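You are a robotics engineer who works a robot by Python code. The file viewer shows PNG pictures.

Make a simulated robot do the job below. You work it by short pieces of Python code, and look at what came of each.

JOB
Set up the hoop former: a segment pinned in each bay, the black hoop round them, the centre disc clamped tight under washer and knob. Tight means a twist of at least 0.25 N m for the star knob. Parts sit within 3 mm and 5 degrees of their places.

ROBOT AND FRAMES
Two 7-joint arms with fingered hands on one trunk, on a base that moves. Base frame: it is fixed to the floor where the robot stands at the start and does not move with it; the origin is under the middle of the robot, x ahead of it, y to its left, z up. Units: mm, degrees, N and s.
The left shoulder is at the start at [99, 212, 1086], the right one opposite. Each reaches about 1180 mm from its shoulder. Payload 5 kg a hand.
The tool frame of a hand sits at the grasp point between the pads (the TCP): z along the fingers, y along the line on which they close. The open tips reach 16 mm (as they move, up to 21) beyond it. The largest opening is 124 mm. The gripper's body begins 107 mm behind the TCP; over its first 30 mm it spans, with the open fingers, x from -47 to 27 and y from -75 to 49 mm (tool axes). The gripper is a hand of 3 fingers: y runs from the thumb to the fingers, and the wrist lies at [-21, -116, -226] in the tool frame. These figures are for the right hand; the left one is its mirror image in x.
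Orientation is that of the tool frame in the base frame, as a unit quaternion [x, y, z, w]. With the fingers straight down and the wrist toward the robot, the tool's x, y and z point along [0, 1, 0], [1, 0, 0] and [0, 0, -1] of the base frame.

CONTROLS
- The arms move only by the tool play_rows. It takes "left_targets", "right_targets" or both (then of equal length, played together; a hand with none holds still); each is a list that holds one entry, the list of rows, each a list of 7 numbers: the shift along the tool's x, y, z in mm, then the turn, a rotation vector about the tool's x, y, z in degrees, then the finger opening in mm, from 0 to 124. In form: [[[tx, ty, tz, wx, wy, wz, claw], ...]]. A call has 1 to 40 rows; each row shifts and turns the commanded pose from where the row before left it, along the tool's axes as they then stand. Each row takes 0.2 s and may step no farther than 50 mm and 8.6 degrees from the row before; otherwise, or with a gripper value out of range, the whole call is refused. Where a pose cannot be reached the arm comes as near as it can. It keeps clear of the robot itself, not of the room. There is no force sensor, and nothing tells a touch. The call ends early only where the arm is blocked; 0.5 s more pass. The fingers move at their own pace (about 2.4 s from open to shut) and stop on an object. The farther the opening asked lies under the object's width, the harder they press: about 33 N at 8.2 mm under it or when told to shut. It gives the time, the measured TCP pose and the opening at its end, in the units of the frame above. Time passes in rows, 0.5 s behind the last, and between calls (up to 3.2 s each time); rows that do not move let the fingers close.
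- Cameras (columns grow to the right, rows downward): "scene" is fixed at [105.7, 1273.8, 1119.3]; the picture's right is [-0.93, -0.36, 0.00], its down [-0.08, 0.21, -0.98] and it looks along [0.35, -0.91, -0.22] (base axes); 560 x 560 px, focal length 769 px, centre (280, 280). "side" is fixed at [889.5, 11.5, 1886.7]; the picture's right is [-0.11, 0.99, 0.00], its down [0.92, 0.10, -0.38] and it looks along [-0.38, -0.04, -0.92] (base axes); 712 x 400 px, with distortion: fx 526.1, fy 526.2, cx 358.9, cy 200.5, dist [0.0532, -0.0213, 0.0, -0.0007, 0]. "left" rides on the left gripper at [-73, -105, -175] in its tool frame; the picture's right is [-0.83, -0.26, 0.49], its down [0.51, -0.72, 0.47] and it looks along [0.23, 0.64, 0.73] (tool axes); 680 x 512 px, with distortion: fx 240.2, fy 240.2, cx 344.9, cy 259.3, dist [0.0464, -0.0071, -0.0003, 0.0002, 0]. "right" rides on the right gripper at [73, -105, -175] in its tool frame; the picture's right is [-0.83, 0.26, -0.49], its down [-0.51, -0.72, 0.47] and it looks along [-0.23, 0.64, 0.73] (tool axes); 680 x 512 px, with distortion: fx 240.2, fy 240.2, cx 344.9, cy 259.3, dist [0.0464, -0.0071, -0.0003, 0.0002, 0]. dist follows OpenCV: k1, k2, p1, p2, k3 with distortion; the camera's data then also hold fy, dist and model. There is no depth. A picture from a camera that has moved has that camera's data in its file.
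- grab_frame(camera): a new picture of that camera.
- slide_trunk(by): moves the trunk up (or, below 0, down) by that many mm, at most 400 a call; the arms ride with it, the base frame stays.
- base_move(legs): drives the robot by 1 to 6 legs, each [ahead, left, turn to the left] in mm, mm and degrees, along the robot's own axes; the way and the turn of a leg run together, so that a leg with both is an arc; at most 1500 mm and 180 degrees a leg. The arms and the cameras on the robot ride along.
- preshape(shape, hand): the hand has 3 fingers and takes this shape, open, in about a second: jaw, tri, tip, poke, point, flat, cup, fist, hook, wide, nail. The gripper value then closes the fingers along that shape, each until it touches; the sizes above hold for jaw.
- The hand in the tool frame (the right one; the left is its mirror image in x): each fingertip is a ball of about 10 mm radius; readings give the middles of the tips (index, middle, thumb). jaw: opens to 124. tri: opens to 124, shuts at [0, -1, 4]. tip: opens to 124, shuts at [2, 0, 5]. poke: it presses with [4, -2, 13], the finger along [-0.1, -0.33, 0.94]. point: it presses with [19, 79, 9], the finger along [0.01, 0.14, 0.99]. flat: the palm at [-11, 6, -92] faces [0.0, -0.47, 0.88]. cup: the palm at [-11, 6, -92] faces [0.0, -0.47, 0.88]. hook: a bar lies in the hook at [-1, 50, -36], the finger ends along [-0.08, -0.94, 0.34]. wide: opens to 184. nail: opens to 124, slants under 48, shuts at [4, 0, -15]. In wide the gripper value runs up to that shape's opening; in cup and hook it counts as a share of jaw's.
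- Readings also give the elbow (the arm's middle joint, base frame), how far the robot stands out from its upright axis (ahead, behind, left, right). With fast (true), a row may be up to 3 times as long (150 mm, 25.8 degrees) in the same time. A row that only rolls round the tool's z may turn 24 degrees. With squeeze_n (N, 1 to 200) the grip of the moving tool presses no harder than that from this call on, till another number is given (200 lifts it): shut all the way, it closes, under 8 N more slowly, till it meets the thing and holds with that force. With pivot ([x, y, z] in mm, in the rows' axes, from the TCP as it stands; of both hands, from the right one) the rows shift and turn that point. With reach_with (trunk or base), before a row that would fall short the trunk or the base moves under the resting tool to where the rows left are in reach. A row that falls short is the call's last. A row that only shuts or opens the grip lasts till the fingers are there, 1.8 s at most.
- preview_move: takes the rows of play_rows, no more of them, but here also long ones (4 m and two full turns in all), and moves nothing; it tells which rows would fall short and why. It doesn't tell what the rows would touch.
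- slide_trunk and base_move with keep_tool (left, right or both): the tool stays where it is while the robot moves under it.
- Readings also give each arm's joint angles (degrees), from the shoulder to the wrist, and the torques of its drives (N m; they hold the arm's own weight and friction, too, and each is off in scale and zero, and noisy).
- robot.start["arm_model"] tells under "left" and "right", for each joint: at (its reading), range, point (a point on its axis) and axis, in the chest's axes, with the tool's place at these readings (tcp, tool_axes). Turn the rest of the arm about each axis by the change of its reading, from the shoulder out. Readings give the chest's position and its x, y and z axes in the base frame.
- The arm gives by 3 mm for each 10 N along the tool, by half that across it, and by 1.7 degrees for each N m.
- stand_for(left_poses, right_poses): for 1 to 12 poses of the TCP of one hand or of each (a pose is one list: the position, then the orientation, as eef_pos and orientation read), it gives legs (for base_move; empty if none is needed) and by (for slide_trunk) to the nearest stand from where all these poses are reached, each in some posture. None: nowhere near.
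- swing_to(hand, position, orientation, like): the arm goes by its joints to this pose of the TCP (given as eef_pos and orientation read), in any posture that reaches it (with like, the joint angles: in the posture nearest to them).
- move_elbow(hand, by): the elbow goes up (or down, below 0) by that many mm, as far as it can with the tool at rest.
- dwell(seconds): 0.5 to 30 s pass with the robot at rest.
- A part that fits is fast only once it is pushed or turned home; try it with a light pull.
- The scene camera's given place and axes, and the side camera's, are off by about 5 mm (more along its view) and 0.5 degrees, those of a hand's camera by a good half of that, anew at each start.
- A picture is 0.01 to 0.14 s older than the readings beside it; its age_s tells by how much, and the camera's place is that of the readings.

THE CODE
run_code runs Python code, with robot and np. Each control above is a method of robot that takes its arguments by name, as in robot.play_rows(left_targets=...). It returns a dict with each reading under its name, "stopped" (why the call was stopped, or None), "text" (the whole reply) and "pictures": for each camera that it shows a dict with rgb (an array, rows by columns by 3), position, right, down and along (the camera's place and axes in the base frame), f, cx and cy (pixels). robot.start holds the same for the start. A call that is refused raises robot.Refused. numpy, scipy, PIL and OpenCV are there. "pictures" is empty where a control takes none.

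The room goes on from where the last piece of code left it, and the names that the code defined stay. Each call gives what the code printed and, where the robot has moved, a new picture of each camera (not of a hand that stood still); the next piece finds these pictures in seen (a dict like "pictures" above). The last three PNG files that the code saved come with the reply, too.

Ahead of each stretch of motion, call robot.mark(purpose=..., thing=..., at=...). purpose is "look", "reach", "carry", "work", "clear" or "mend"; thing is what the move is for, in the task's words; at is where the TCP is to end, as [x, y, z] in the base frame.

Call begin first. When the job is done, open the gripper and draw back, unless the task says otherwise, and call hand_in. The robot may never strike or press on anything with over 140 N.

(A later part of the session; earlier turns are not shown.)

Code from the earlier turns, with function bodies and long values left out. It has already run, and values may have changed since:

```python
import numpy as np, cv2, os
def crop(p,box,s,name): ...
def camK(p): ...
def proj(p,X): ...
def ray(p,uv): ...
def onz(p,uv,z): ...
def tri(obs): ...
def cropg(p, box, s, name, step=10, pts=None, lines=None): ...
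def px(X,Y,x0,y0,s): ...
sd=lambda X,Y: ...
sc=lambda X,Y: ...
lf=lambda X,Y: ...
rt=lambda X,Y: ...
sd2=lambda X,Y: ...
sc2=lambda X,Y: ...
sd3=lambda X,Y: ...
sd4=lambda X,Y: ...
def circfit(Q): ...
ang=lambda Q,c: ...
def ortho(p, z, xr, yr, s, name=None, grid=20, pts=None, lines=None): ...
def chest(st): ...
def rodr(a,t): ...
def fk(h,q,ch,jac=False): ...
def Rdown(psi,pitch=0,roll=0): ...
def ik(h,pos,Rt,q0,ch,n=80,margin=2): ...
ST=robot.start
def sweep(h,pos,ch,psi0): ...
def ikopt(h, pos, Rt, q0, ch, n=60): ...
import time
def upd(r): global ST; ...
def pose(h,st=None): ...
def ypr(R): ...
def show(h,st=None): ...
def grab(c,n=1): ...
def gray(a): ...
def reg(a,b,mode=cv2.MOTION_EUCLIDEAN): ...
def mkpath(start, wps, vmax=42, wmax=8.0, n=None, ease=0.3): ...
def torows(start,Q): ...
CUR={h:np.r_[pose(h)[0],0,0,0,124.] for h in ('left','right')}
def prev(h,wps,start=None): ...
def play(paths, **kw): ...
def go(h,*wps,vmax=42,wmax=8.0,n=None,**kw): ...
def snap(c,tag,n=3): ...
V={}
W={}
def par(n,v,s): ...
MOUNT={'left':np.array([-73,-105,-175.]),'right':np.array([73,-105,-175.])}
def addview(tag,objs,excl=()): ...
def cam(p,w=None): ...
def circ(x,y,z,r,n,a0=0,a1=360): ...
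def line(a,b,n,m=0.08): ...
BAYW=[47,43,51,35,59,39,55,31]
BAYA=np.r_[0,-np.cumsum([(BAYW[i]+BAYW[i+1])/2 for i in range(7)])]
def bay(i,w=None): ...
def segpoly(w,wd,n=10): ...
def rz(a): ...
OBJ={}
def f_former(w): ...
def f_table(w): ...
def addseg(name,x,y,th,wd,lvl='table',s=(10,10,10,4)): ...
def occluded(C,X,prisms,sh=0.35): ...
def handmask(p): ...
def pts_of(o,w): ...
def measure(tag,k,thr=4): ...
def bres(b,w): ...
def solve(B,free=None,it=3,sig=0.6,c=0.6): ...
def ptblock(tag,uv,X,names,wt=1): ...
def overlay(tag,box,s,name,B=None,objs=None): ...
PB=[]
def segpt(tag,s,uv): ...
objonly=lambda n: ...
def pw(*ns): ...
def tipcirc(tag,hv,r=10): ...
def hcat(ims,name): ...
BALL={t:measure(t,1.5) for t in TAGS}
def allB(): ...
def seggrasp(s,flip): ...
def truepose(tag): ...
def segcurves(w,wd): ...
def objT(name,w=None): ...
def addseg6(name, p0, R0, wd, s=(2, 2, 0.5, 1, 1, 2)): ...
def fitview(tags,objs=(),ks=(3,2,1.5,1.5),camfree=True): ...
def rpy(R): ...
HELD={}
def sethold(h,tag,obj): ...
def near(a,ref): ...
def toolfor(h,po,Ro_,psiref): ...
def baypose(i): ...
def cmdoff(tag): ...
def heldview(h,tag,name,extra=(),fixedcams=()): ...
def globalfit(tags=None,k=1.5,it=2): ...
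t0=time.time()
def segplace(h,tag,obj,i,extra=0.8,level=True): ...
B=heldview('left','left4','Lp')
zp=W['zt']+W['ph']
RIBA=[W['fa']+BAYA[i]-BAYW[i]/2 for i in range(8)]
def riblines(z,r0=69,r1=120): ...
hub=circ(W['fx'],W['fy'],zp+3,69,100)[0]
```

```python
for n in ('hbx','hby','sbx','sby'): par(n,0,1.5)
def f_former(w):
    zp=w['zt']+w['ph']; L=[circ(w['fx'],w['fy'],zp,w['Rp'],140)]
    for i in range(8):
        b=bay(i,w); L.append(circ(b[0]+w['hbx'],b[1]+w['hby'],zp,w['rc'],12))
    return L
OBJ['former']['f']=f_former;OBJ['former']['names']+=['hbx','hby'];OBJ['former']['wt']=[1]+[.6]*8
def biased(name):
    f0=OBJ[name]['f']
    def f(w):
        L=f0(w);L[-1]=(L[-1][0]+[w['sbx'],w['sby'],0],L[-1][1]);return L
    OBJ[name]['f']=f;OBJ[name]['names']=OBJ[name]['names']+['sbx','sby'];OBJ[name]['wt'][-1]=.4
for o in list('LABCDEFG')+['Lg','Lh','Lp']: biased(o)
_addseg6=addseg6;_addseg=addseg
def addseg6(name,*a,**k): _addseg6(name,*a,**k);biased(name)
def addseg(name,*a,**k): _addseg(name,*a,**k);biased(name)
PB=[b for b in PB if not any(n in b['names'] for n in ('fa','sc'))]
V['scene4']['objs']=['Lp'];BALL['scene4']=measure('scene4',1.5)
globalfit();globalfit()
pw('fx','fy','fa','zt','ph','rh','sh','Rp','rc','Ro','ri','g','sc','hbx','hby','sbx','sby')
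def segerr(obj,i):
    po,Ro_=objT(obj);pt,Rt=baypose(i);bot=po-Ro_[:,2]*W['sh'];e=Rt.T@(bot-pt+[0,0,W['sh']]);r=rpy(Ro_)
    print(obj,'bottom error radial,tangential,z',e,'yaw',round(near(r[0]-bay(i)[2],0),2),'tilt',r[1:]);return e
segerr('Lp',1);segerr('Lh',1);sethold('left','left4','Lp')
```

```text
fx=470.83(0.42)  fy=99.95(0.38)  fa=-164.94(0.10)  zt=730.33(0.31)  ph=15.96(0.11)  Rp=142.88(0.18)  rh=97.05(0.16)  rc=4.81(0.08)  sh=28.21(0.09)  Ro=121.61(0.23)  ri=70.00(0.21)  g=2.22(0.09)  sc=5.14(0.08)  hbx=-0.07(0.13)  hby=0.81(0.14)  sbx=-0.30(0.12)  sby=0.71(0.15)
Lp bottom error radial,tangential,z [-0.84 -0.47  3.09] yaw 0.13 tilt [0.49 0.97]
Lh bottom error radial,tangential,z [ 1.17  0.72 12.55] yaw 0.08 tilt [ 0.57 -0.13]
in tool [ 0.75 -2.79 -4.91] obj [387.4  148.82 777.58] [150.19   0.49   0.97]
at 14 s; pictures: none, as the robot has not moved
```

```python
def rt_(i): a=np.radians(bay(i)[2]);return np.array([np.cos(a),np.sin(a),0]),np.array([-np.sin(a),np.cos(a),0])
u,v=rt_(1);c=CUR['left'].copy()
def sh_(c,d,claw=None):
    q=np.array(c,float);q[:3]+=d
    if claw is not None:q[6]=claw
    return q
Z=np.array([0,0,1.])
robot.mark(purpose="mend",thing="segment",at=(c[:3]+.6*u).round().tolist())
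play({'left':np.array([sh_(c,1.5*u+.5*v+3.5*Z),sh_(c,3.8*u+.5*v+3.5*Z),sh_(c,3.8*u+.5*v+.4*Z),sh_(c,2.2*u+.5*v+.4*Z),sh_(c,.6*u+.5*v+.4*Z)])})
HELD['left']['R']=truepose('left2')[1].T@objT('Lg')[1]
B=heldview('left','left5','Lq');segerr('Lq',1)
snap('scene','scene5',6);addview('scene5',['Lq'],[(375,280,400,350),(325,250,356,330)])
overlay('scene5',(310,310,400,370),12,'a.png');overlay('left5',(280,190,480,390),4,'b.png',B);
```

```text
left pos [387.1 146.8 769.7] ypr [-30.25, 0.1, 0.06] w 46.4 q [ -9.  22. -11. 131.  21. -67.  -8.] elb [-106.  386.  925.] tips [[-8.4, 31.3, 3.9], [14.5, 32.2, 4.9], [-0.4, -35.2, 3.1]]
   cmd [388.35 145.71 768.04 -30.57  -0.    -0.    40.  ] meas-cmd [-1.25  1.09  1.66]
left5 [('former', 124, 0.13), ('table', 44, 0.23), ('A', 84, 0.24), ('B', 69, 0.22), ('C', 85, 0.23), ('D', 74, 0.23), ('E', 86, 0.29), ('F', 47, 0.48), ('G', 87, 0.3)]
left5 [('former', 124, 0.13), ('table', 44, 0.23), ('A', 84, 0.24), ('B', 69, 0.22), ('C', 85, 0.23), ('D', 74, 0.23), ('E', 86, 0.29), ('F', 47, 0.48), ('G', 87, 0.3), ('Lq', 54, 0.19)]
Lq.0=0.44(0.32)  Lq.1=0.12(0.20)  Lq.2=0.01(0.46)  Lq.3=0.36(0.42)  Lq.4=-0.45(0.55)  Lq.5=-0.23(0.40)
left5.v0=-0.28(0.21)  left5.v1=-0.25(0.16)  left5.v2=0.14(0.15)  left5.v3=0.02(0.02)  left5.v4=-0.02(0.03)  left5.v5=-0.01(0.02)
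true-cmd [-0.52  1.8   2.17  0.2   0.24  0.22]
in tool [ 1.08 -2.47 -4.94] obj [386.26 149.65 775.17] [149.73  -0.06  -0.56]
Lq bottom error radial,tangential,z [ 1.32 -0.89  0.66] yaw -0.33 tilt [-0.06 -0.56]
at 15 s; pictures: scene, side, a.png, b.png
```

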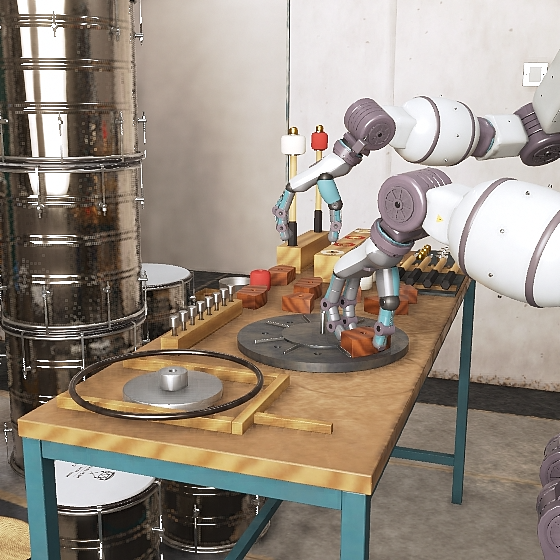

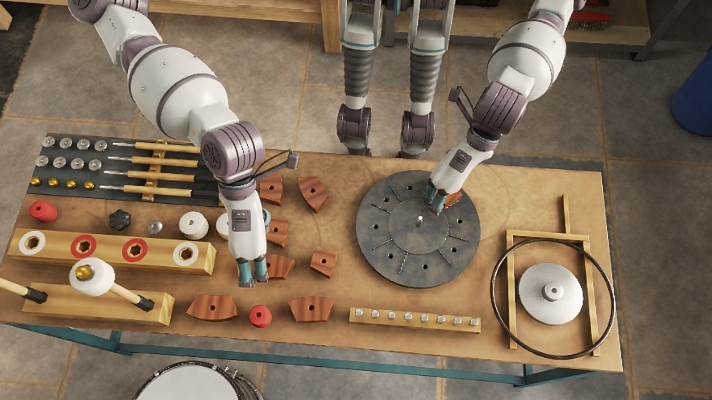

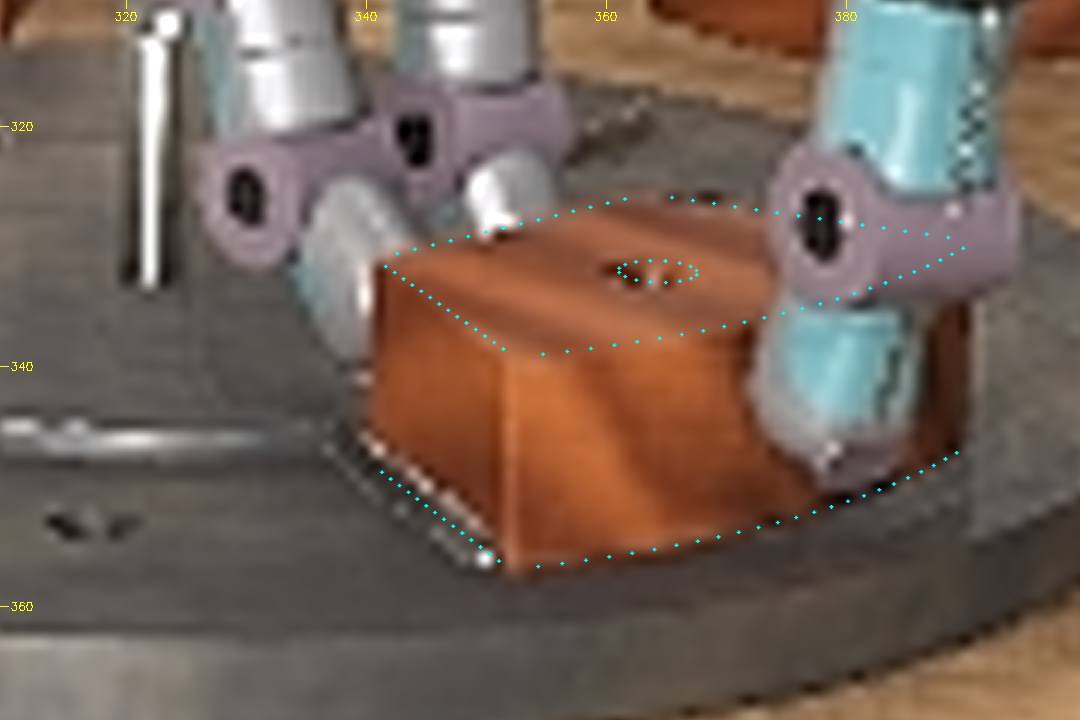

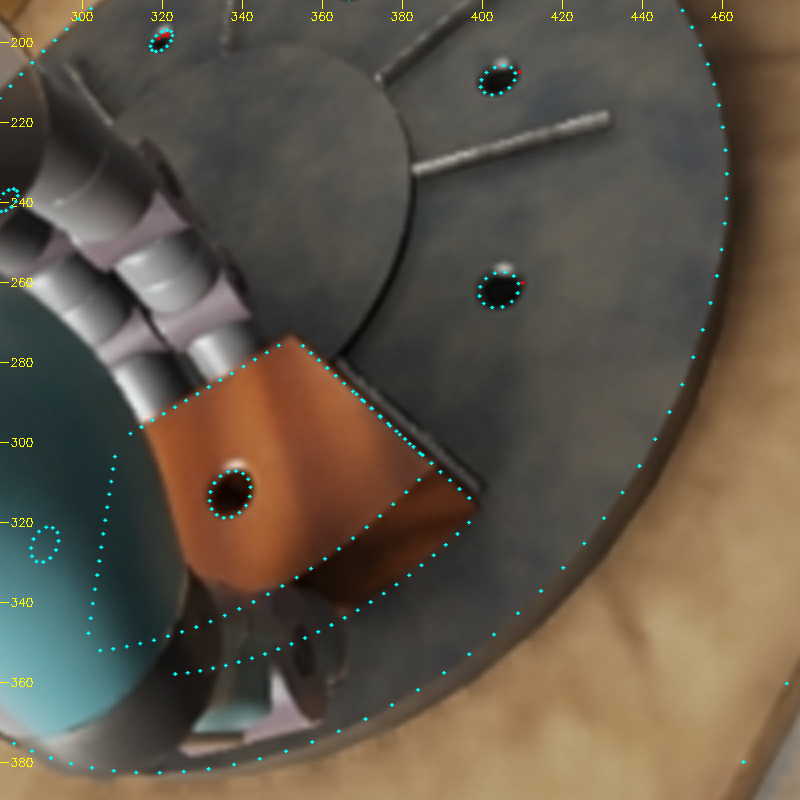

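```python
c=CUR['left'].copy();d=-1.3*u+.7*v
robot.mark(purpose="carry",thing="segment",at=(c[:3]+d).round().tolist())
play({'left':np.array([sh_(c,d),sh_(c,d)])})
robot.mark(purpose="clear",thing="segment",at=[520,400,940])
c=CUR['left'].copy();c[6]=68
Q=np.r_[[c],mkpath(c,[sh_(c,30*Z),[410,200,860,-35,0,0,68],[520,400,940,-50,0,0,50]])]
play({'left':Q})
addseg('L1',*bay(1)[:2],bay(1)[2],43,'bay',s=(2,2,2,.01))
STATIC=['former','table']+list('ABCDEFG')+['L1']
for c in ('left','side','scene'): snap(c,c+'6')
addview('left6',STATIC);addview('side6',['former','L1']);addview('scene6',['former','L1'])
B=fitview(['left6','side6','scene6'],['L1'])
def bayerr(name,i):
    b=bay(i);u,v=rt_(i);d=np.array([W[name+'.x']-b[0],W[name+'.y']-b[1],0]);print(name,'radial %.2f tangential %.2f yaw %.2f'%(d@u,d@v,near(W[name+'.t']-b[2],0)))
bayerr('L1',1)
hcat([overlay('scene6',(320,315,400,365),8,None,B),overlay('side6',(410,165,470,220),8,None,B)],'a.png')
```

```text
left pos [388.  146.1 769. ] ypr [-30.25, 0.3, 0.17] w 46.0 q [ -8.  22. -11. 131.  20. -67.  -8.] elb [-107.  382.  926.] tips [[-7.8, 30.8, 4.2], [14.5, 32.2, 4.9], [-0.4, -35.2, 3.1]]
   cmd [389.13 144.45 768.04 -30.57  -0.    -0.    40.  ] meas-cmd [-1.13  1.65  0.96]
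left pos [520.7 401.1 941.1] ypr [-49.76, -0.14, -0.29] w 51.1 q [ 10.  47.  10. 115.  74. -81. -35.] elb [  46.  567. 1029.] tips [[-8.7, 34.0, 5.1], [16.3, 34.1, 5.5], [-0.4, -35.2, 3.1]]
   cmd [520. 400. 940. -50.   0.   0.  50.] meas-cmd [0.7 1.1 1.1]
left6 [('former', 218, 0.17), ('table', 87, 0.36), ('A', 86, 0.12), ('B', 74, 0.44), ('C', 82, 0.3), ('D', 78, 0.25), ('E', 78, 0.3), ('F', 65, 0.44), ('G', 78, 0.4), ('L1', 87, 0.25)]
side6 [('former', 224, 0.12), ('L1', 87, 0.18)]
scene6 [('former', 202, 0.17), ('L1', 87, 0.39)]
L1 radial -0.70 tangential -0.35 yaw -1.37
at 20 s; pictures: scene, left, side, a.png
```

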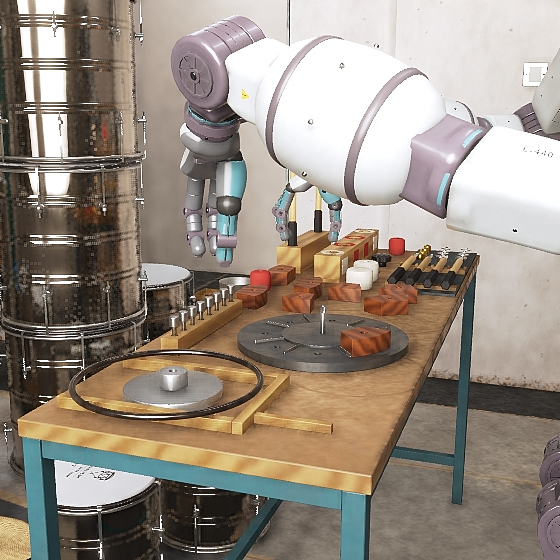

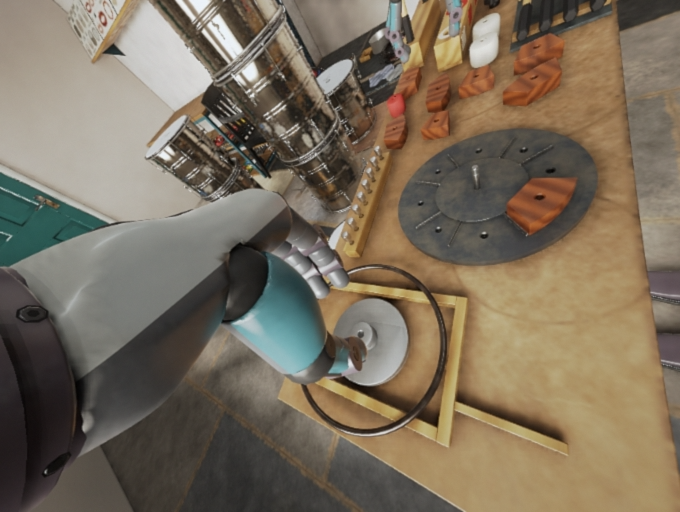

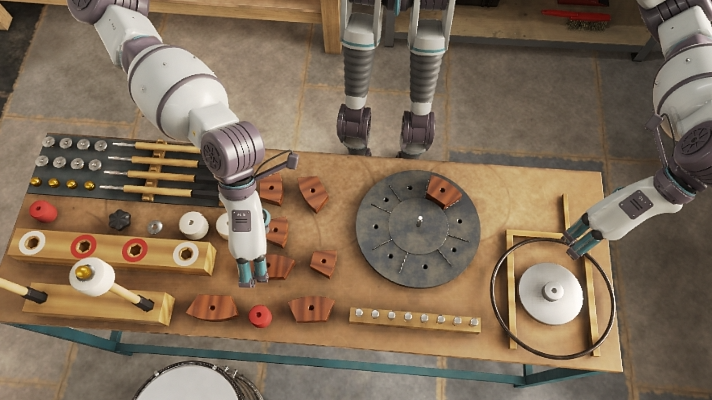

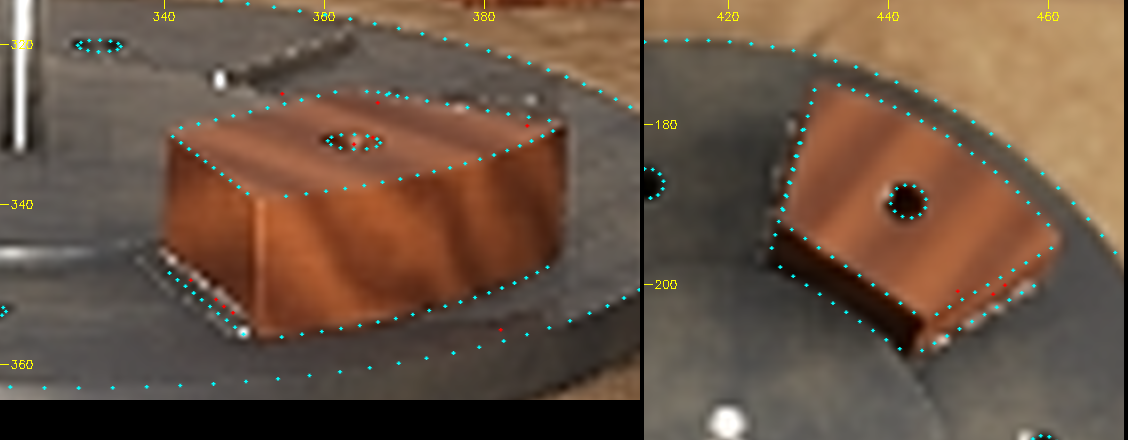

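```python
globalfit(['right0','right1'])
pw('D.');pw('G.');pw('right.')
def graspfit(h,tag,s,wd):
    global STATIC
    STATIC=[o for o in STATIC if o!=s]
    addseg6(s+'g',[W[s+'.x'],W[s+'.y'],W['zt']+W['sh']],rz(W[s+'.t']),wd,s=(2,2,.3,.4,.4,2))
    snap(h,tag);addview(tag,STATIC+[s+'g']);B=fitview(tag,[s+'g'],ks=(4,3,2,1.5,1.5));pw(s+'g.');print('true-cmd',cmdoff(tag));sethold(h,tag,s+'g');return B
g=seggrasp('D',-180);print(g)
robot.mark(purpose="reach",thing="segment",at=g[:3].round().tolist())
g[:3]-=cmdoff('right1')[:3]*[1,1,.6];yv=Rdown(g[3])[:,1]
g1=sh_(g,2*yv)
Q=mkpath(CUR['right'],[np.r_[sh_(g1,40*Z),65],np.r_[g1,65]],vmax=28)
Q=np.r_[Q,[np.r_[g1,40]]]
play({'right':Q},squeeze_n=20)
B=graspfit('right','right7','D',59)
overlay('right7',(100,150,420,480),3,'a.png',B);
```

```text
D.x=601.87(0.66)  D.y=-226.05(0.64)  D.t=186.74(0.25)  D.w=58.94(0.13)
G.x=519.29(0.64)  G.y=-222.35(0.61)  G.t=92.46(0.30)  G.w=34.98(0.10)
right.0=0.35(0.82)  right.1=-4.95(0.73)  right.2=2.27(0.70)  right.3=-0.29(0.08)  right.4=-0.04(0.10)  right.5=-0.32(0.07)
[ 603.26 -225.89  753.89    6.74    0.      0.  ]
right pos [ 604.8 -225.2  754.4] ypr [6.73, -0.07, -0.25] w 46.6 q [ 31.  47. -45. 108.  20. -58.  45.] elb [ 159. -543. 1030.] tips [[8.0, 32.4, 4.7], [-15.3, 32.0, 3.7], [0.7, -34.4, 2.3]]
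   cmd [ 606.22 -226.22  752.87    6.74    0.      0.     40.  ] meas-cmd [-1.42  1.02  1.53]
right7 [('former', 19, 0.24), ('table', 19, 0.1), ('A', 78, 0.13), ('C', 77, 0.28), ('E', 3, 0.29), ('G', 77, 0.41), ('Dg', 48, 0.16)]
Dg.0=2.50(0.30)  Dg.1=0.32(0.18)  Dg.2=0.00(0.29)  Dg.3=-0.03(0.38)  Dg.4=-0.11(0.32)  Dg.5=-0.32(0.50)
true-cmd [-0.91  0.79  1.97 -0.07 -0.01 -0.25]
in tool [-0.22 -0.97 -3.75] obj [ 604.37 -225.74  758.59] [-173.58    0.04    0.11]
at 23 s; pictures: scene, right, side, a.png
```

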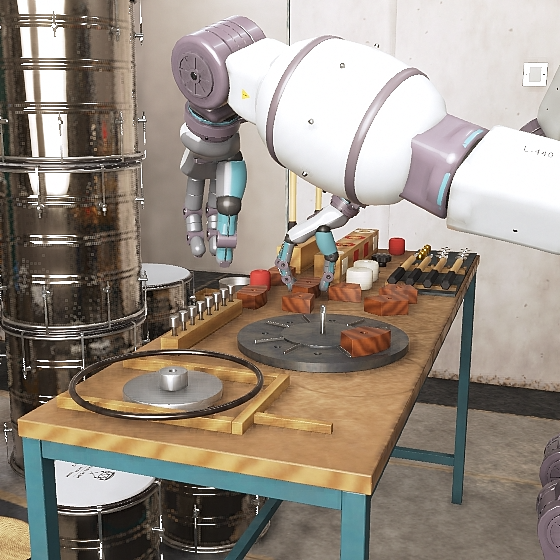

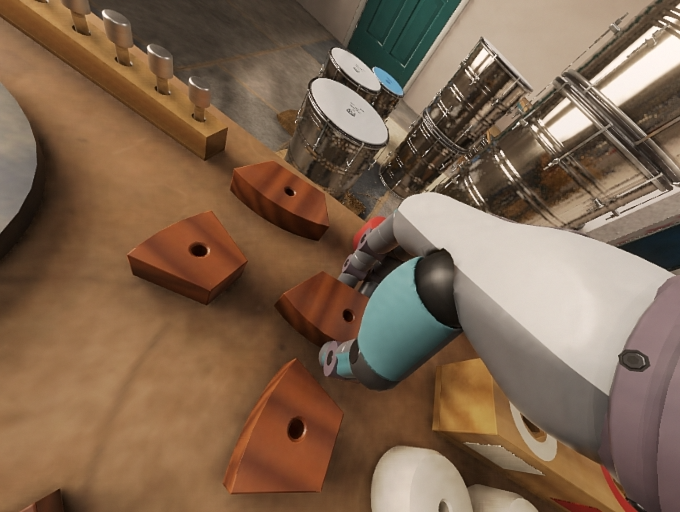

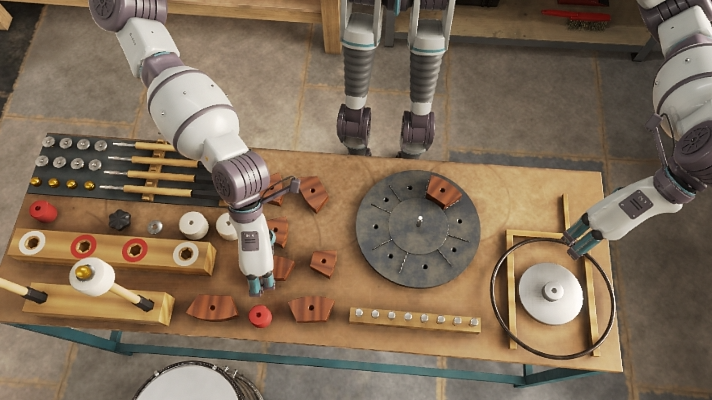

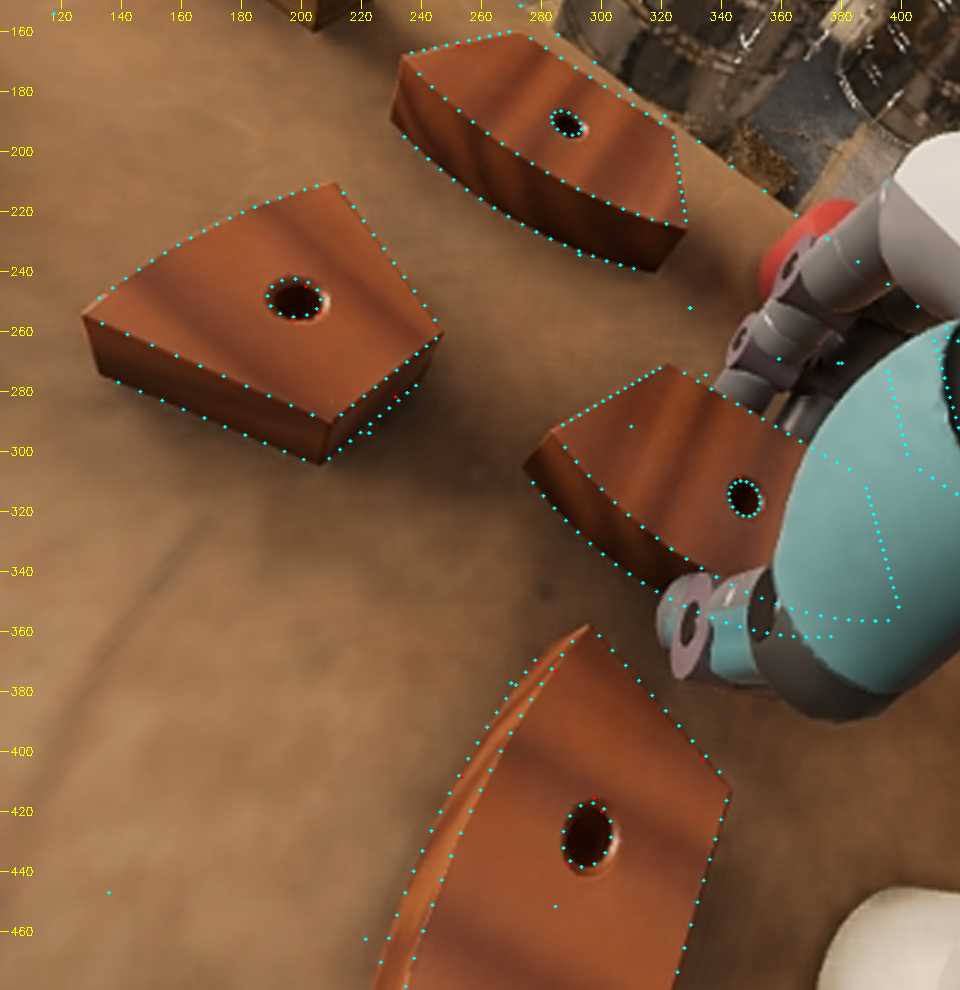

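```python
RO=4.5
def segcarry(h,i,psiref,tagprev,lift=52,claw=40):
    u,v=rt_(i);pt,Rt=baypose(i);t=toolfor(h,pt+RO*u,Rt,psiref);t[4:6]=0
    robot.mark(purpose="carry",thing="segment",at=(t[:3]-RO*u).round().tolist())
    c=CUR[h];t[2]-=1.3;zc=t[2]+lift
    m=lambda f,z:np.r_[c[:2]*(1-f)+t[:2]*f,z,c[3]*(1-f)+t[3]*f,0,0,claw]
    go(h,m(0,c[2]+32),m(.15,zc),m(.88,zc),m(1,t[2]+28),m(1,t[2]+11),vmax=36)
def seghover(h,i,tag,name,others=True):
    B=heldview(h,tag,name)
    e=segerr(name,i);return B
segcarry('right',4,193,'right7')
B=seghover('right',4,'right8','Dh')
overlay('right8',(100,100,460,460),3,'a.png',B);
```

```text
right pos [567.6 122.8 782.2] ypr [-166.76, -0.09, 0.07] w 45.7 q [  75.    2.  -89.   61.   92. -102. -131.] elb [ 447. -192. 1122.] tips [[9.0, 31.0, 4.4], [-15.2, 31.4, 4.5], [0.7, -34.4, 2.3]]
   cmd [568.66 122.35 780.47 193.27   0.     0.    40.  ] meas-cmd [-1.06  0.45  1.73]
right8 [('former', 106, 0.37), ('table', 26, 0.87), ('A', 4, 0.59), ('C', 57, 0.4), ('E', 84, 0.32), ('F', 82, 0.52), ('G', 68, 0.55)]
right8 [('former', 125, 0.2), ('table', 24, 0.75), ('A', 6, 1.04), ('C', 83, 0.48), ('E', 86, 0.26), ('F', 87, 0.26), ('G', 86, 0.46), ('Dh', 45, 0.26)]
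Dh.0=1.24(0.33)  Dh.1=-0.03(0.22)  Dh.2=-0.37(0.45)  Dh.3=0.09(0.63)  Dh.4=0.15(0.45)  Dh.5=-0.02(0.46)
right8.v0=-0.89(0.22)  right8.v1=2.89(0.17)  right8.v2=-0.95(0.19)  right8.v3=0.13(0.03)  right8.v4=-0.10(0.03)  right8.v5=0.06(0.02)
true-cmd [ 1.27  1.89  1.22  0.04 -0.03  0.05]
in tool [ 0.35 -0.76 -3.21] obj [570.76 124.07 784.9 ] [13.06 -0.21  0.19]
Dh bottom error radial,tangential,z [ 5.87  0.89 10.38] yaw 0.04 tilt [-0.21  0.19]
at 28 s; pictures: scene, right, side, a.png
```

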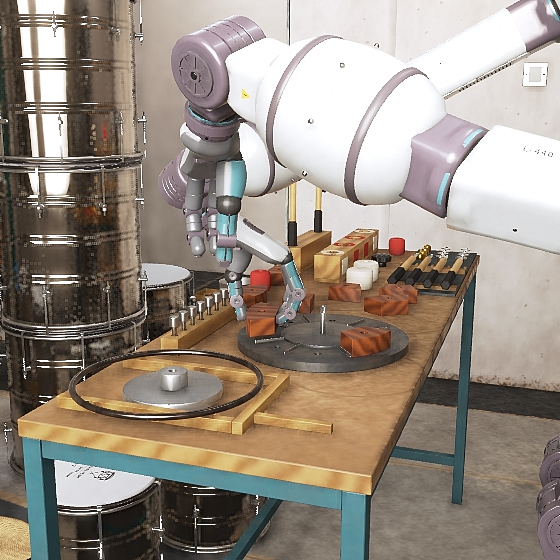

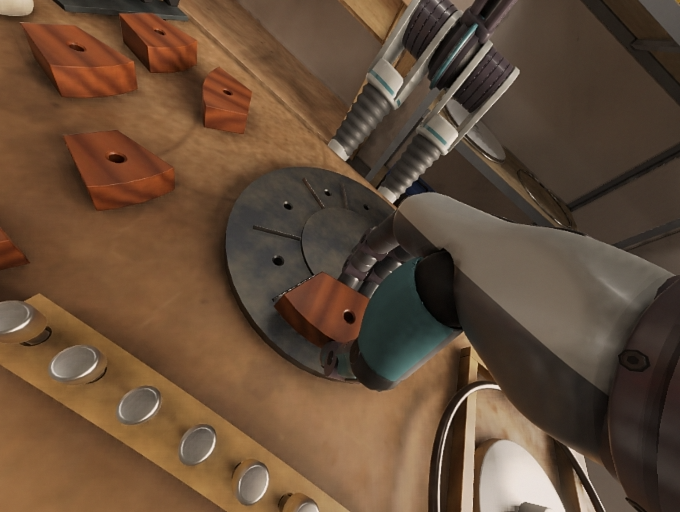

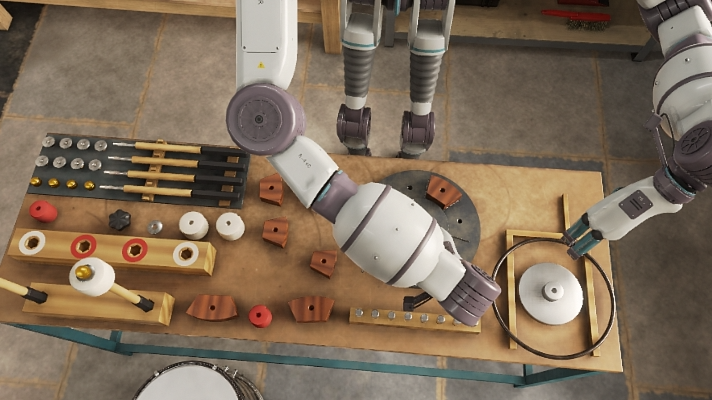

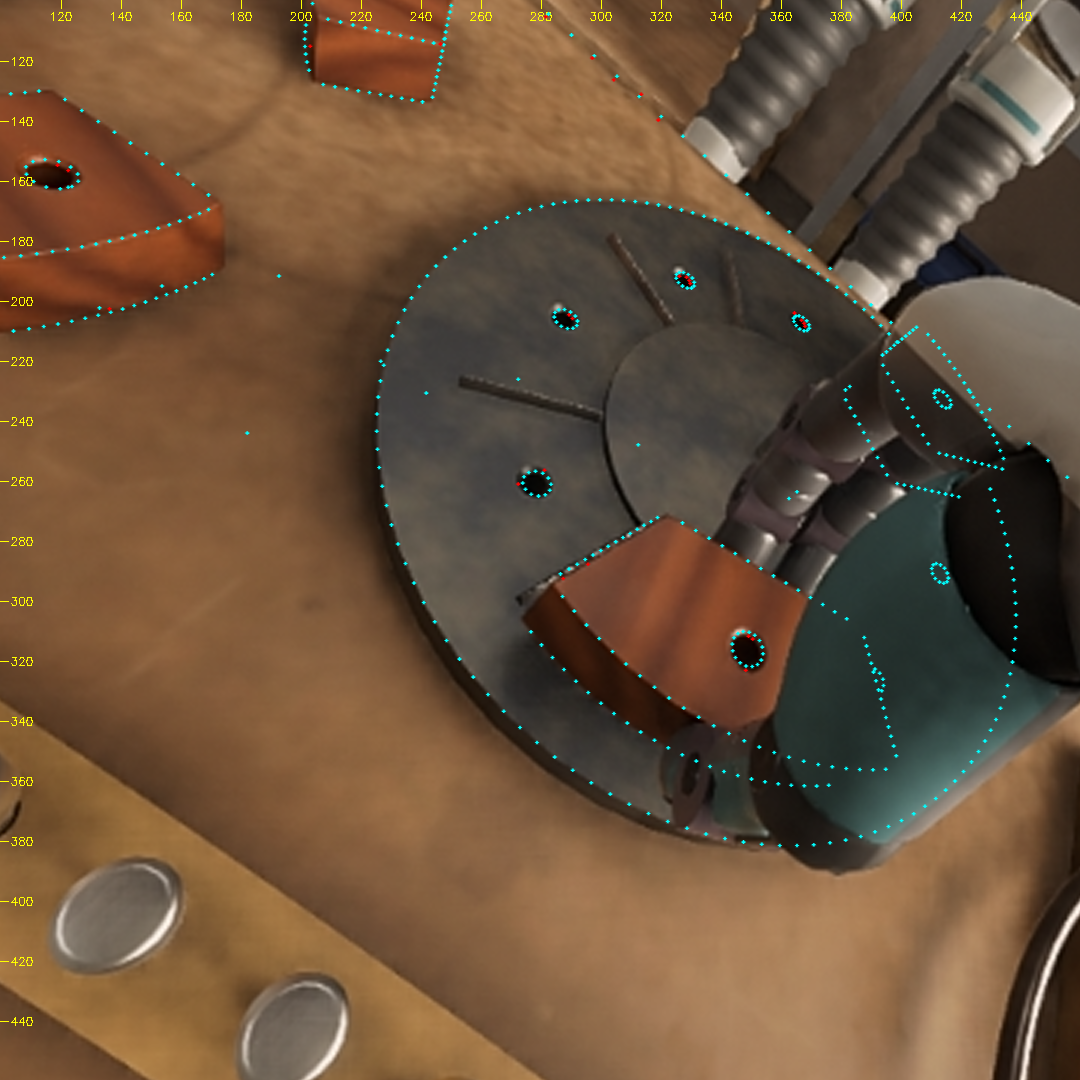

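```python
def handbox(tag,h,grow=0):
    # polygons that hide the hand h in another camera's picture
    q=cam(tag);e,Re=pose(h);sg=1 if h=='right' else -1;out=[]
    tips=np.array(ST[h+'_fingertips'])
    def cap(a,b,r):
        pts=[]
        for X in (e+Re@a,e+Re@b):
            d=(X-q['position'])@q['along']
            if d<40: return
            uv=proj(q,X)[0];rad=(r+grow)*q['f']/d*1.08+1
            pts+=[uv+rad*np.array([np.cos(t),np.sin(t)]) for t in np.linspace(0,6.283,12)]
        out.append(cv2.convexHull(np.array(pts,np.float32)).reshape(-1,2))
    for k,t in enumerate(tips):
        if k<2: kn=t+[0,16,-16];b=np.array([t[0],68,-62.]);cap(t,kn,10);cap(kn,b,13)
        else: kn=t+[0,-5,-24];cap(t,kn,12);cap(kn,np.array([0,-55,-90.]),17)
    cap(np.array([-5*sg,50,-75.]),np.array([-10*sg,-40,-140.]),34);cap(np.array([-10*sg,-40,-140.]),np.array([-21*sg,-116,-226.]),62)
    cap(np.array([0,-70,-170.]),MOUNT[h],18)
    wr=Re.T@(fk(h,ST[h+'_joint angles'],chest(ST))[2][5]-e);el=Re.T@(np.array(ST[h+'_elbow'])-e)
    cap(wr,wr*.4+el*.6,85);cap(wr*.4+el*.6,el,65)
    return out
def others(tagn,objs,hands=('left','right'),cams=('scene','left','side'),base=('former',)):
    tags=[]
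    for c in cams:
        t=c+tagn;snap(c,t);addview(t,list(base)+list(objs));V[t]['occs']=[o for o in STATIC if o not in V[t]['objs']]
        V[t]['excl']=[x for h in hands if h!=c for x in handbox(t,h)]
        if c=='left' and LEFTREF and np.allclose(V[LEFTREF]['cmd'][:6],V[t]['cmd'][:6]):
            for k in ('names','R0','C0'): V[t][k]=V[LEFTREF][k]
        tags.append(t)
    return tags
LEFTREF='left6'
tg=others('8',['Dh'],cams=('scene','left'))
for t in tg: BALL[t]=measure(t,2.5)
solve(allB(),None,it=2);globalfit();globalfit()
for t in ['right7','right8']+tg: print(t,[(b['o'],round(float(np.median(np.abs(bres(b,W)))),2)) for b in BALL[t]])
pw('left.','right.');pw('right8.');pw('fx','fy','fa','zt','ph','rh','sh','Rp','rc','Ro','ri','g','sc','hbx','hby','sbx','sby')
segerr('Dh',4);sethold('right','right8','Dh');print(cmdoff('right8'));bayerr('L1',1)
hcat([overlay('scene8',(230,290,320,360),7,None,BALL['scene8']),overlay('left8',(390,130,500,260),5,None,BALL['left8'])],'a.png')
```

```text
right7 [('former', 0.17), ('table', 0.11), ('A', 0.15), ('C', 0.25), ('E', 0.26), ('G', 0.31), ('Dg', 0.17)]
right8 [('former', 0.21), ('table', 0.79), ('A', 0.24), ('C', 0.3), ('E', 0.22), ('F', 0.21), ('G', 0.38), ('Dh', 0.31)]
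scene8 [('former', 0.16), ('Dh', 0.3)]
left8 [('former', 0.46), ('Dh', 0.25)]
left.0=1.98(0.34)  left.1=-1.50(0.35)  left.2=0.37(0.46)  left.3=-0.01(0.04)  left.4=-0.05(0.04)  left.5=-0.18(0.05)  right.0=-0.47(0.44)  right.1=-3.47(0.35)  right.2=1.53(0.42)  right.3=-0.20(0.05)  right.4=-0.23(0.06)  right.5=-0.36(0.05)
right8.v0=-0.14(0.44)  right8.v1=0.79(0.43)  right8.v2=0.10(0.40)  right8.v3=0.05(0.04)  right8.v4=-0.03(0.05)  right8.v5=0.01(0.04)
fx=469.71(0.23)  fy=99.72(0.23)  fa=-165.09(0.07)  zt=730.46(0.25)  ph=16.00(0.08)  Rp=142.88(0.13)  rh=96.97(0.12)  rc=4.64(0.06)  sh=28.23(0.07)  Ro=121.66(0.18)  ri=70.16(0.16)  g=2.29(0.07)  sc=5.13(0.06)  hbx=-0.07(0.10)  hby=1.02(0.10)  sbx=-0.37(0.09)  sby=1.02(0.11)
Dh bottom error radial,tangential,z [ 6.24  0.83 10.68] yaw 0.17 tilt [-0.39  0.22]
in tool [-0.09 -2.71 -3.14] obj [570.19 123.81 785.37] [13.09 -0.39  0.22]
[-1.08  0.75  1.76  0.07 -0.07  0.15]
L1 radial -0.83 tangential -0.59 yaw -1.39
at 28 s; pictures: a.png
```

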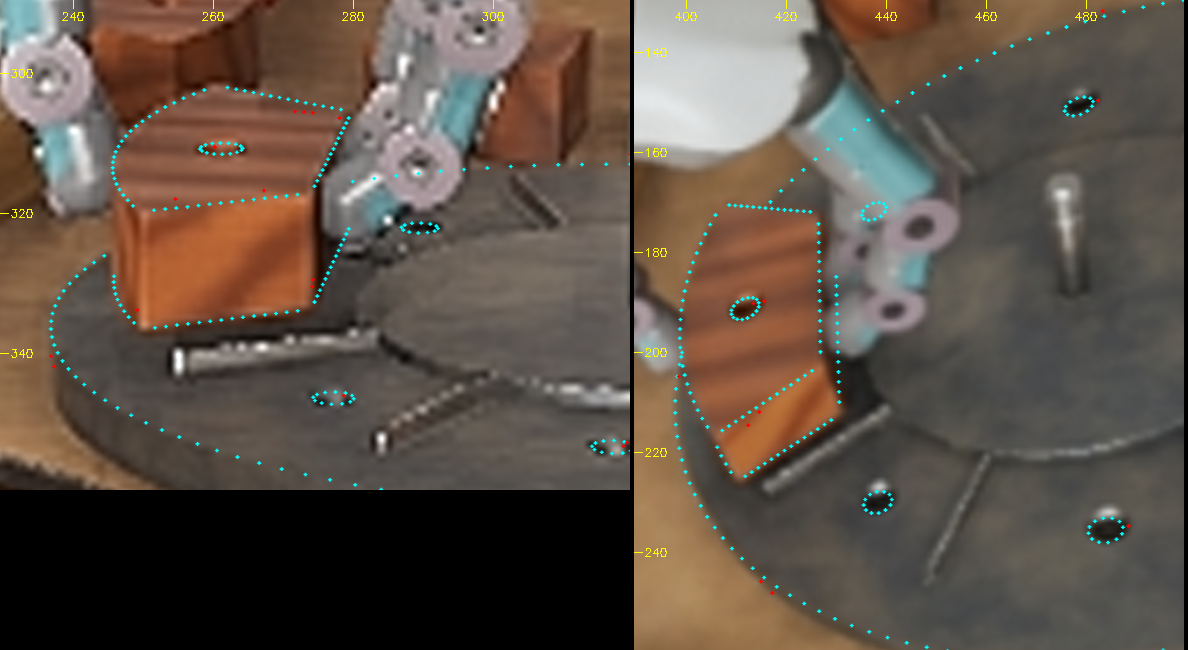

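```python
LEFTREF=None
tg=others('8',['Dh'],cams=('left',));fitview('left8');solve(allB(),None,it=2)
segerr('Dh',4)
def segset(h,obj,i,over=0.5,press=0.3):
    e=segerr(obj,i);u,v=rt_(i);c=CUR[h].copy();dy=-near(rpy(objT(obj)[1])[0]-bay(i)[2],0)
    c[3]+=dy
    c0=sh_(c,-e[0]*u-e[1]*v-e[2]*Z)
    Q=[sh_(c0,RO*u+6*Z),sh_(c0,RO*u+2*Z),sh_(c0,RO*.85*u-press*Z*.5),sh_(c0,1.5*u-press*Z),sh_(c0,-over*u-press*Z)]
    play({h:np.array(Q)})
def segcheck(h,i,n,name,cams=('scene','left')):
    heldview(h,h+n,name);tg=others(n,[name],cams=[c for c in cams if c!=h]);fitview(tg,ks=(2,));B=fitview([h+n]+tg,[name],ks=(1.5,1.5));sethold(h,h+n,name);return segerr(name,i)
segset('right','Dh',4)
e=segcheck('right',4,'9','Dp')
hcat([overlay('scene9',(230,290,320,360),7,None,BALL['scene9']),overlay('right9',(240,220,400,390),4,None,BALL['right9'])],'a.png')
```

```text
left8 [('former', 162, 0.19), ('Dh', 70, 0.3)]
Dh bottom error radial,tangential,z [ 6.41  0.86 10.76] yaw 0.01 tilt [-0.48  0.24]
Dh bottom error radial,tangential,z [ 6.41  0.86 10.76] yaw 0.01 tilt [-0.48  0.24]
right pos [561.8 121.4 770.6] ypr [-166.76, 0.07, 0.09] w 45.4 q [  74.    2.  -89.   62.   92. -101. -131.] elb [ 445. -195. 1118.] tips [[9.0, 31.0, 4.4], [-15.2, 31.4, 4.5], [0.7, -34.4, 2.3]]
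   cmd [562.11 119.97 769.42 193.26   0.     0.    40.  ] meas-cmd [-0.31  1.43  1.18]
right9 [('former', 125, 0.19), ('table', 26, 0.19), ('C', 86, 0.27), ('E', 86, 0.27), ('F', 71, 0.23), ('G', 82, 0.3)]
right9 [('former', 125, 0.18), ('table', 26, 0.19), ('C', 87, 0.28), ('E', 86, 0.29), ('F', 71, 0.22), ('G', 82, 0.31), ('Dp', 40, 0.16)]
Dp.0=0.16(0.35)  Dp.1=1.12(0.20)  Dp.2=-0.11(0.46)  Dp.3=0.03(0.62)  Dp.4=0.05(0.54)  Dp.5=0.03(0.43)
right9.v0=0.59(0.20)  right9.v1=-0.03(0.15)  right9.v2=-0.17(0.15)  right9.v3=-0.03(0.03)  right9.v4=0.00(0.03)  right9.v5=-0.02(0.02)
true-cmd [-0.79  1.17  1.96 -0.05  0.08  0.17]
in tool [-1.19 -3.15 -3.06] obj [564.11 123.03 774.44] [12.99 -0.36  0.11]
scene9 [('former', 148, 0.18), ('Dp', 43, 0.79)]
left9 [('former', 161, 0.19), ('Dp', 45, 0.37)]
right9 [('former', 125, 0.18), ('table', 26, 0.19), ('C', 87, 0.28), ('E', 86, 0.28), ('F', 71, 0.22), ('G', 82, 0.31), ('Dp', 43, 0.18)]
scene9 [('former', 150, 0.17), ('Dp', 48, 0.43)]
left9 [('former', 164, 0.18), ('Dp', 46, 0.31)]
in tool [-1.16 -3.35 -3.5 ] obj [564.31 123.03 774.87] [12.98 -0.29  0.23]
Dp bottom error radial,tangential,z [0.3  1.47 0.21] yaw 0.08 tilt [-0.29  0.23]
at 30 s; pictures: scene, right, side, a.png
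```

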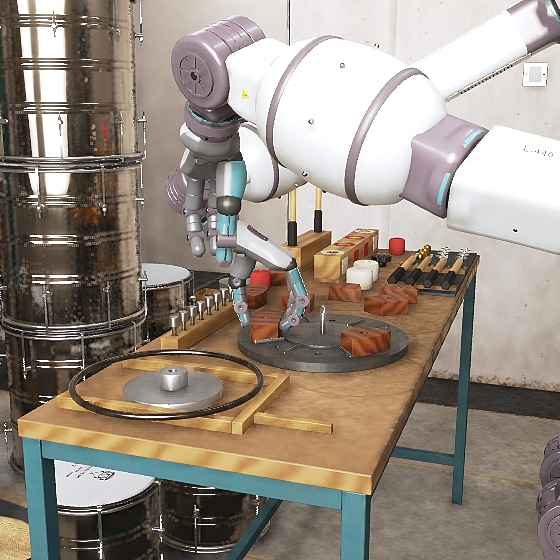

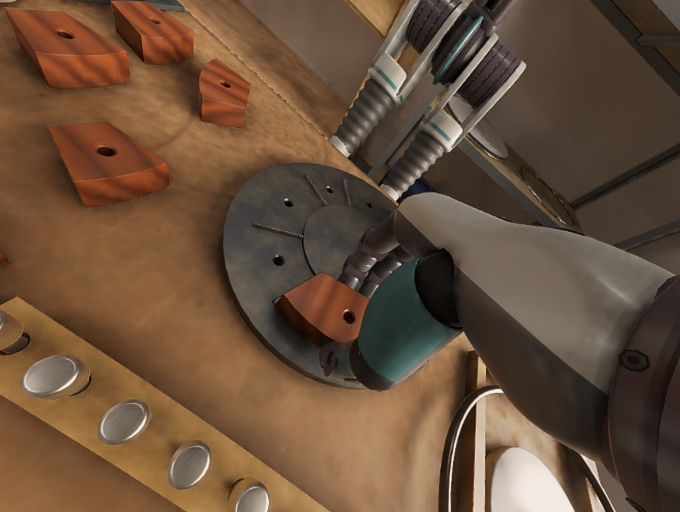

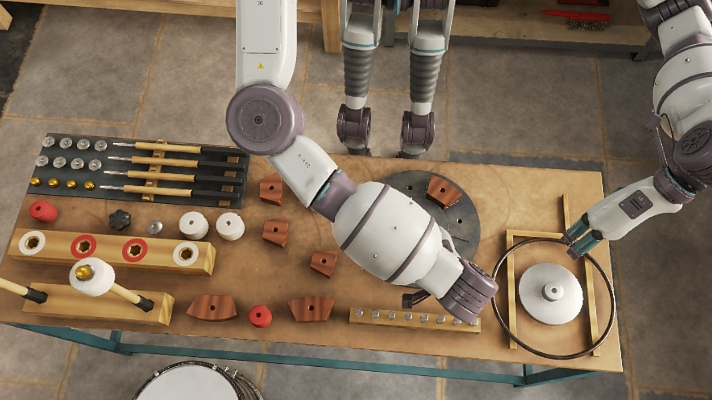

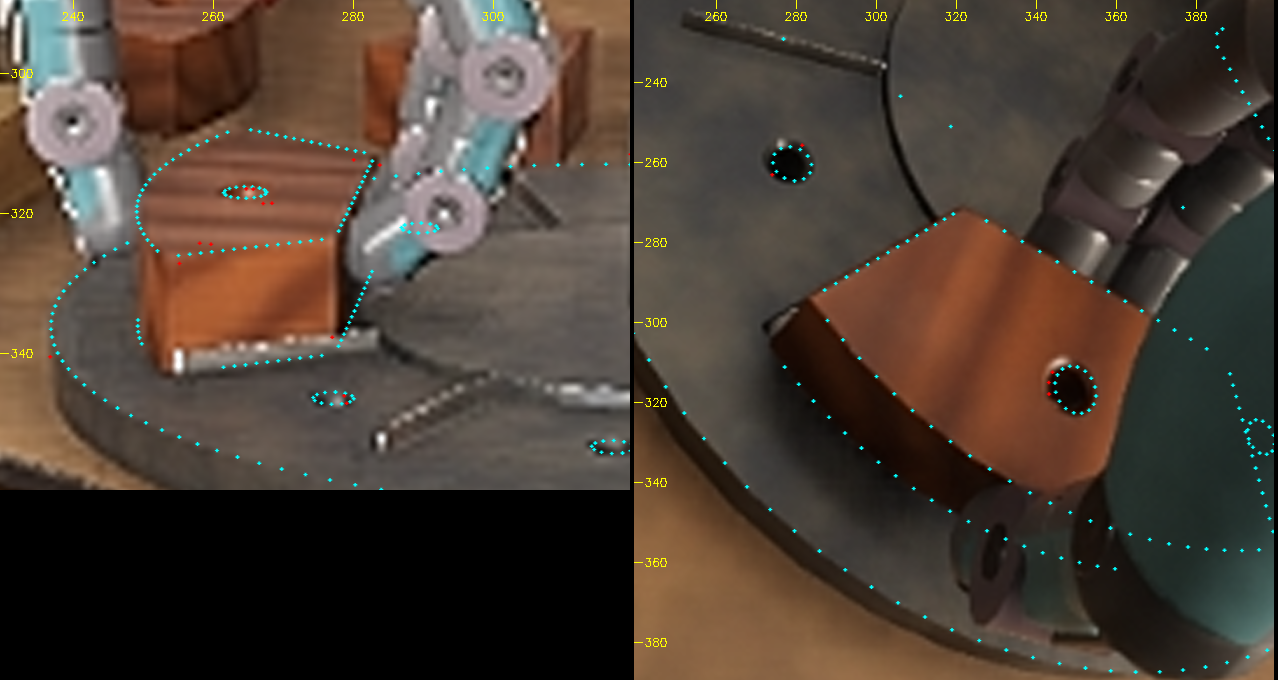

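```python
def release_and_reach(h,s,psi,i_done,name_done,wd_done,opening=68,zc=825,shift=(0,0,0),off=None):
    global STATIC
    g=seggrasp(s,0);g[3]=near(g[3],psi) if abs(near(g[3]-psi,0))<90 else near(g[3]+180,psi)
    g[:3]+=shift
    c=CUR[h].copy();c[6]=68
    robot.mark(purpose="clear",thing="segment",at=[round(c[0]),round(c[1]),round(c[2]+30)])
    play({h:np.array([c,sh_(c,10*Z),sh_(c,28*Z)])}) if False else None
    robot.mark(purpose="reach",thing="segment",at=g[:3].round().tolist())
    g[:3]-=(np.array([-1,.8,1.7]) if off is None else off)
    m=lambda f,z:np.r_[c[:2]*(1-f)+g[:2]*f,z,c[3]*(1-f)+g[3]*f,0,0,opening]
    Q=np.r_[[c],mkpath(c,[m(0,c[2]+28),m(.15,zc),m(.85,zc),m(1,g[2]+38),m(1,g[2])],vmax=38),[np.r_[g,40]]]
    play({h:Q},squeeze_n=20)
    addseg(name_done,*bay(i_done)[:2],bay(i_done)[2],wd_done,'bay',s=(2,2,2,.3));STATIC=STATIC+[name_done]
def placedfit(n,name,i,cams=('scene','left','side')):
    tg=others(n,[name],cams=cams);B=fitview(tg,[name],ks=(2.5,1.5,1.5));bayerr(name,i);pw(name+'.w');return tg
for k in ('right8','right9','left8','left9','scene8','scene9'):
    BALL[k]=[b for b in BALL[k] if b['o'] not in('Dh','Dp')]; V[k]['occs']=V[k].get('occs',[])+[o for o in V[k]['objs'] if o in('Dh','Dp')]; V[k]['objs']=[o for o in V[k]['objs'] if o not in('Dh','Dp')]
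release_and_reach('right','A',190,4,'D4',59)
tg=placedfit('10','D4',4)
B=graspfit('right','right10','A',51)
hcat([overlay('side10',(390,230,470,300),7,None,BALL['side10']),overlay('right10',(240,220,400,390),4,None,B)],'a.png')
```

```text
right pos [ 684.6 -116.8  753.4] ypr [-171.4, 0.0, 0.0] w 48.0 q [  77.   15.  -88.   50.   90. -102. -152.] elb [ 449. -301. 1141.] tips [[8.5, 32.2, 5.0], [-16.0, 33.0, 3.7], [-0.7, -31.8, 3.3]]
   cmd [ 685.79 -117.36  752.24  188.44    0.      0.     40.  ] meas-cmd [-1.19  0.56  1.16]
scene10 [('former', 176, 0.16), ('D4', 80, 0.24)]
left10 [('former', 201, 0.17), ('D4', 77, 0.28)]
side10 [('former', 212, 0.11), ('D4', 76, 0.14)]
D4 radial 0.19 tangential 1.13 yaw 0.15
D4.w=59.13(0.21)
right10 [('table', 35, 0.2), ('B', 73, 0.36), ('C', 3, 0.31), ('E', 88, 0.18), ('F', 72, 0.19), ('G', 83, 0.23), ('Ag', 46, 0.17)]
Ag.0=-1.45(0.31)  Ag.1=0.02(0.23)  Ag.2=-0.02(0.29)  Ag.3=0.01(0.36)  Ag.4=-0.05(0.34)  Ag.5=0.44(0.56)
true-cmd [-3.1   1.26  1.43  0.21  0.03 -0.04]
in tool [ 0.52  0.82 -4.99] obj [ 681.96 -116.75  758.65] [-171.12   -0.      0.05]
at 35 s; pictures: scene, right, side, a.png
```

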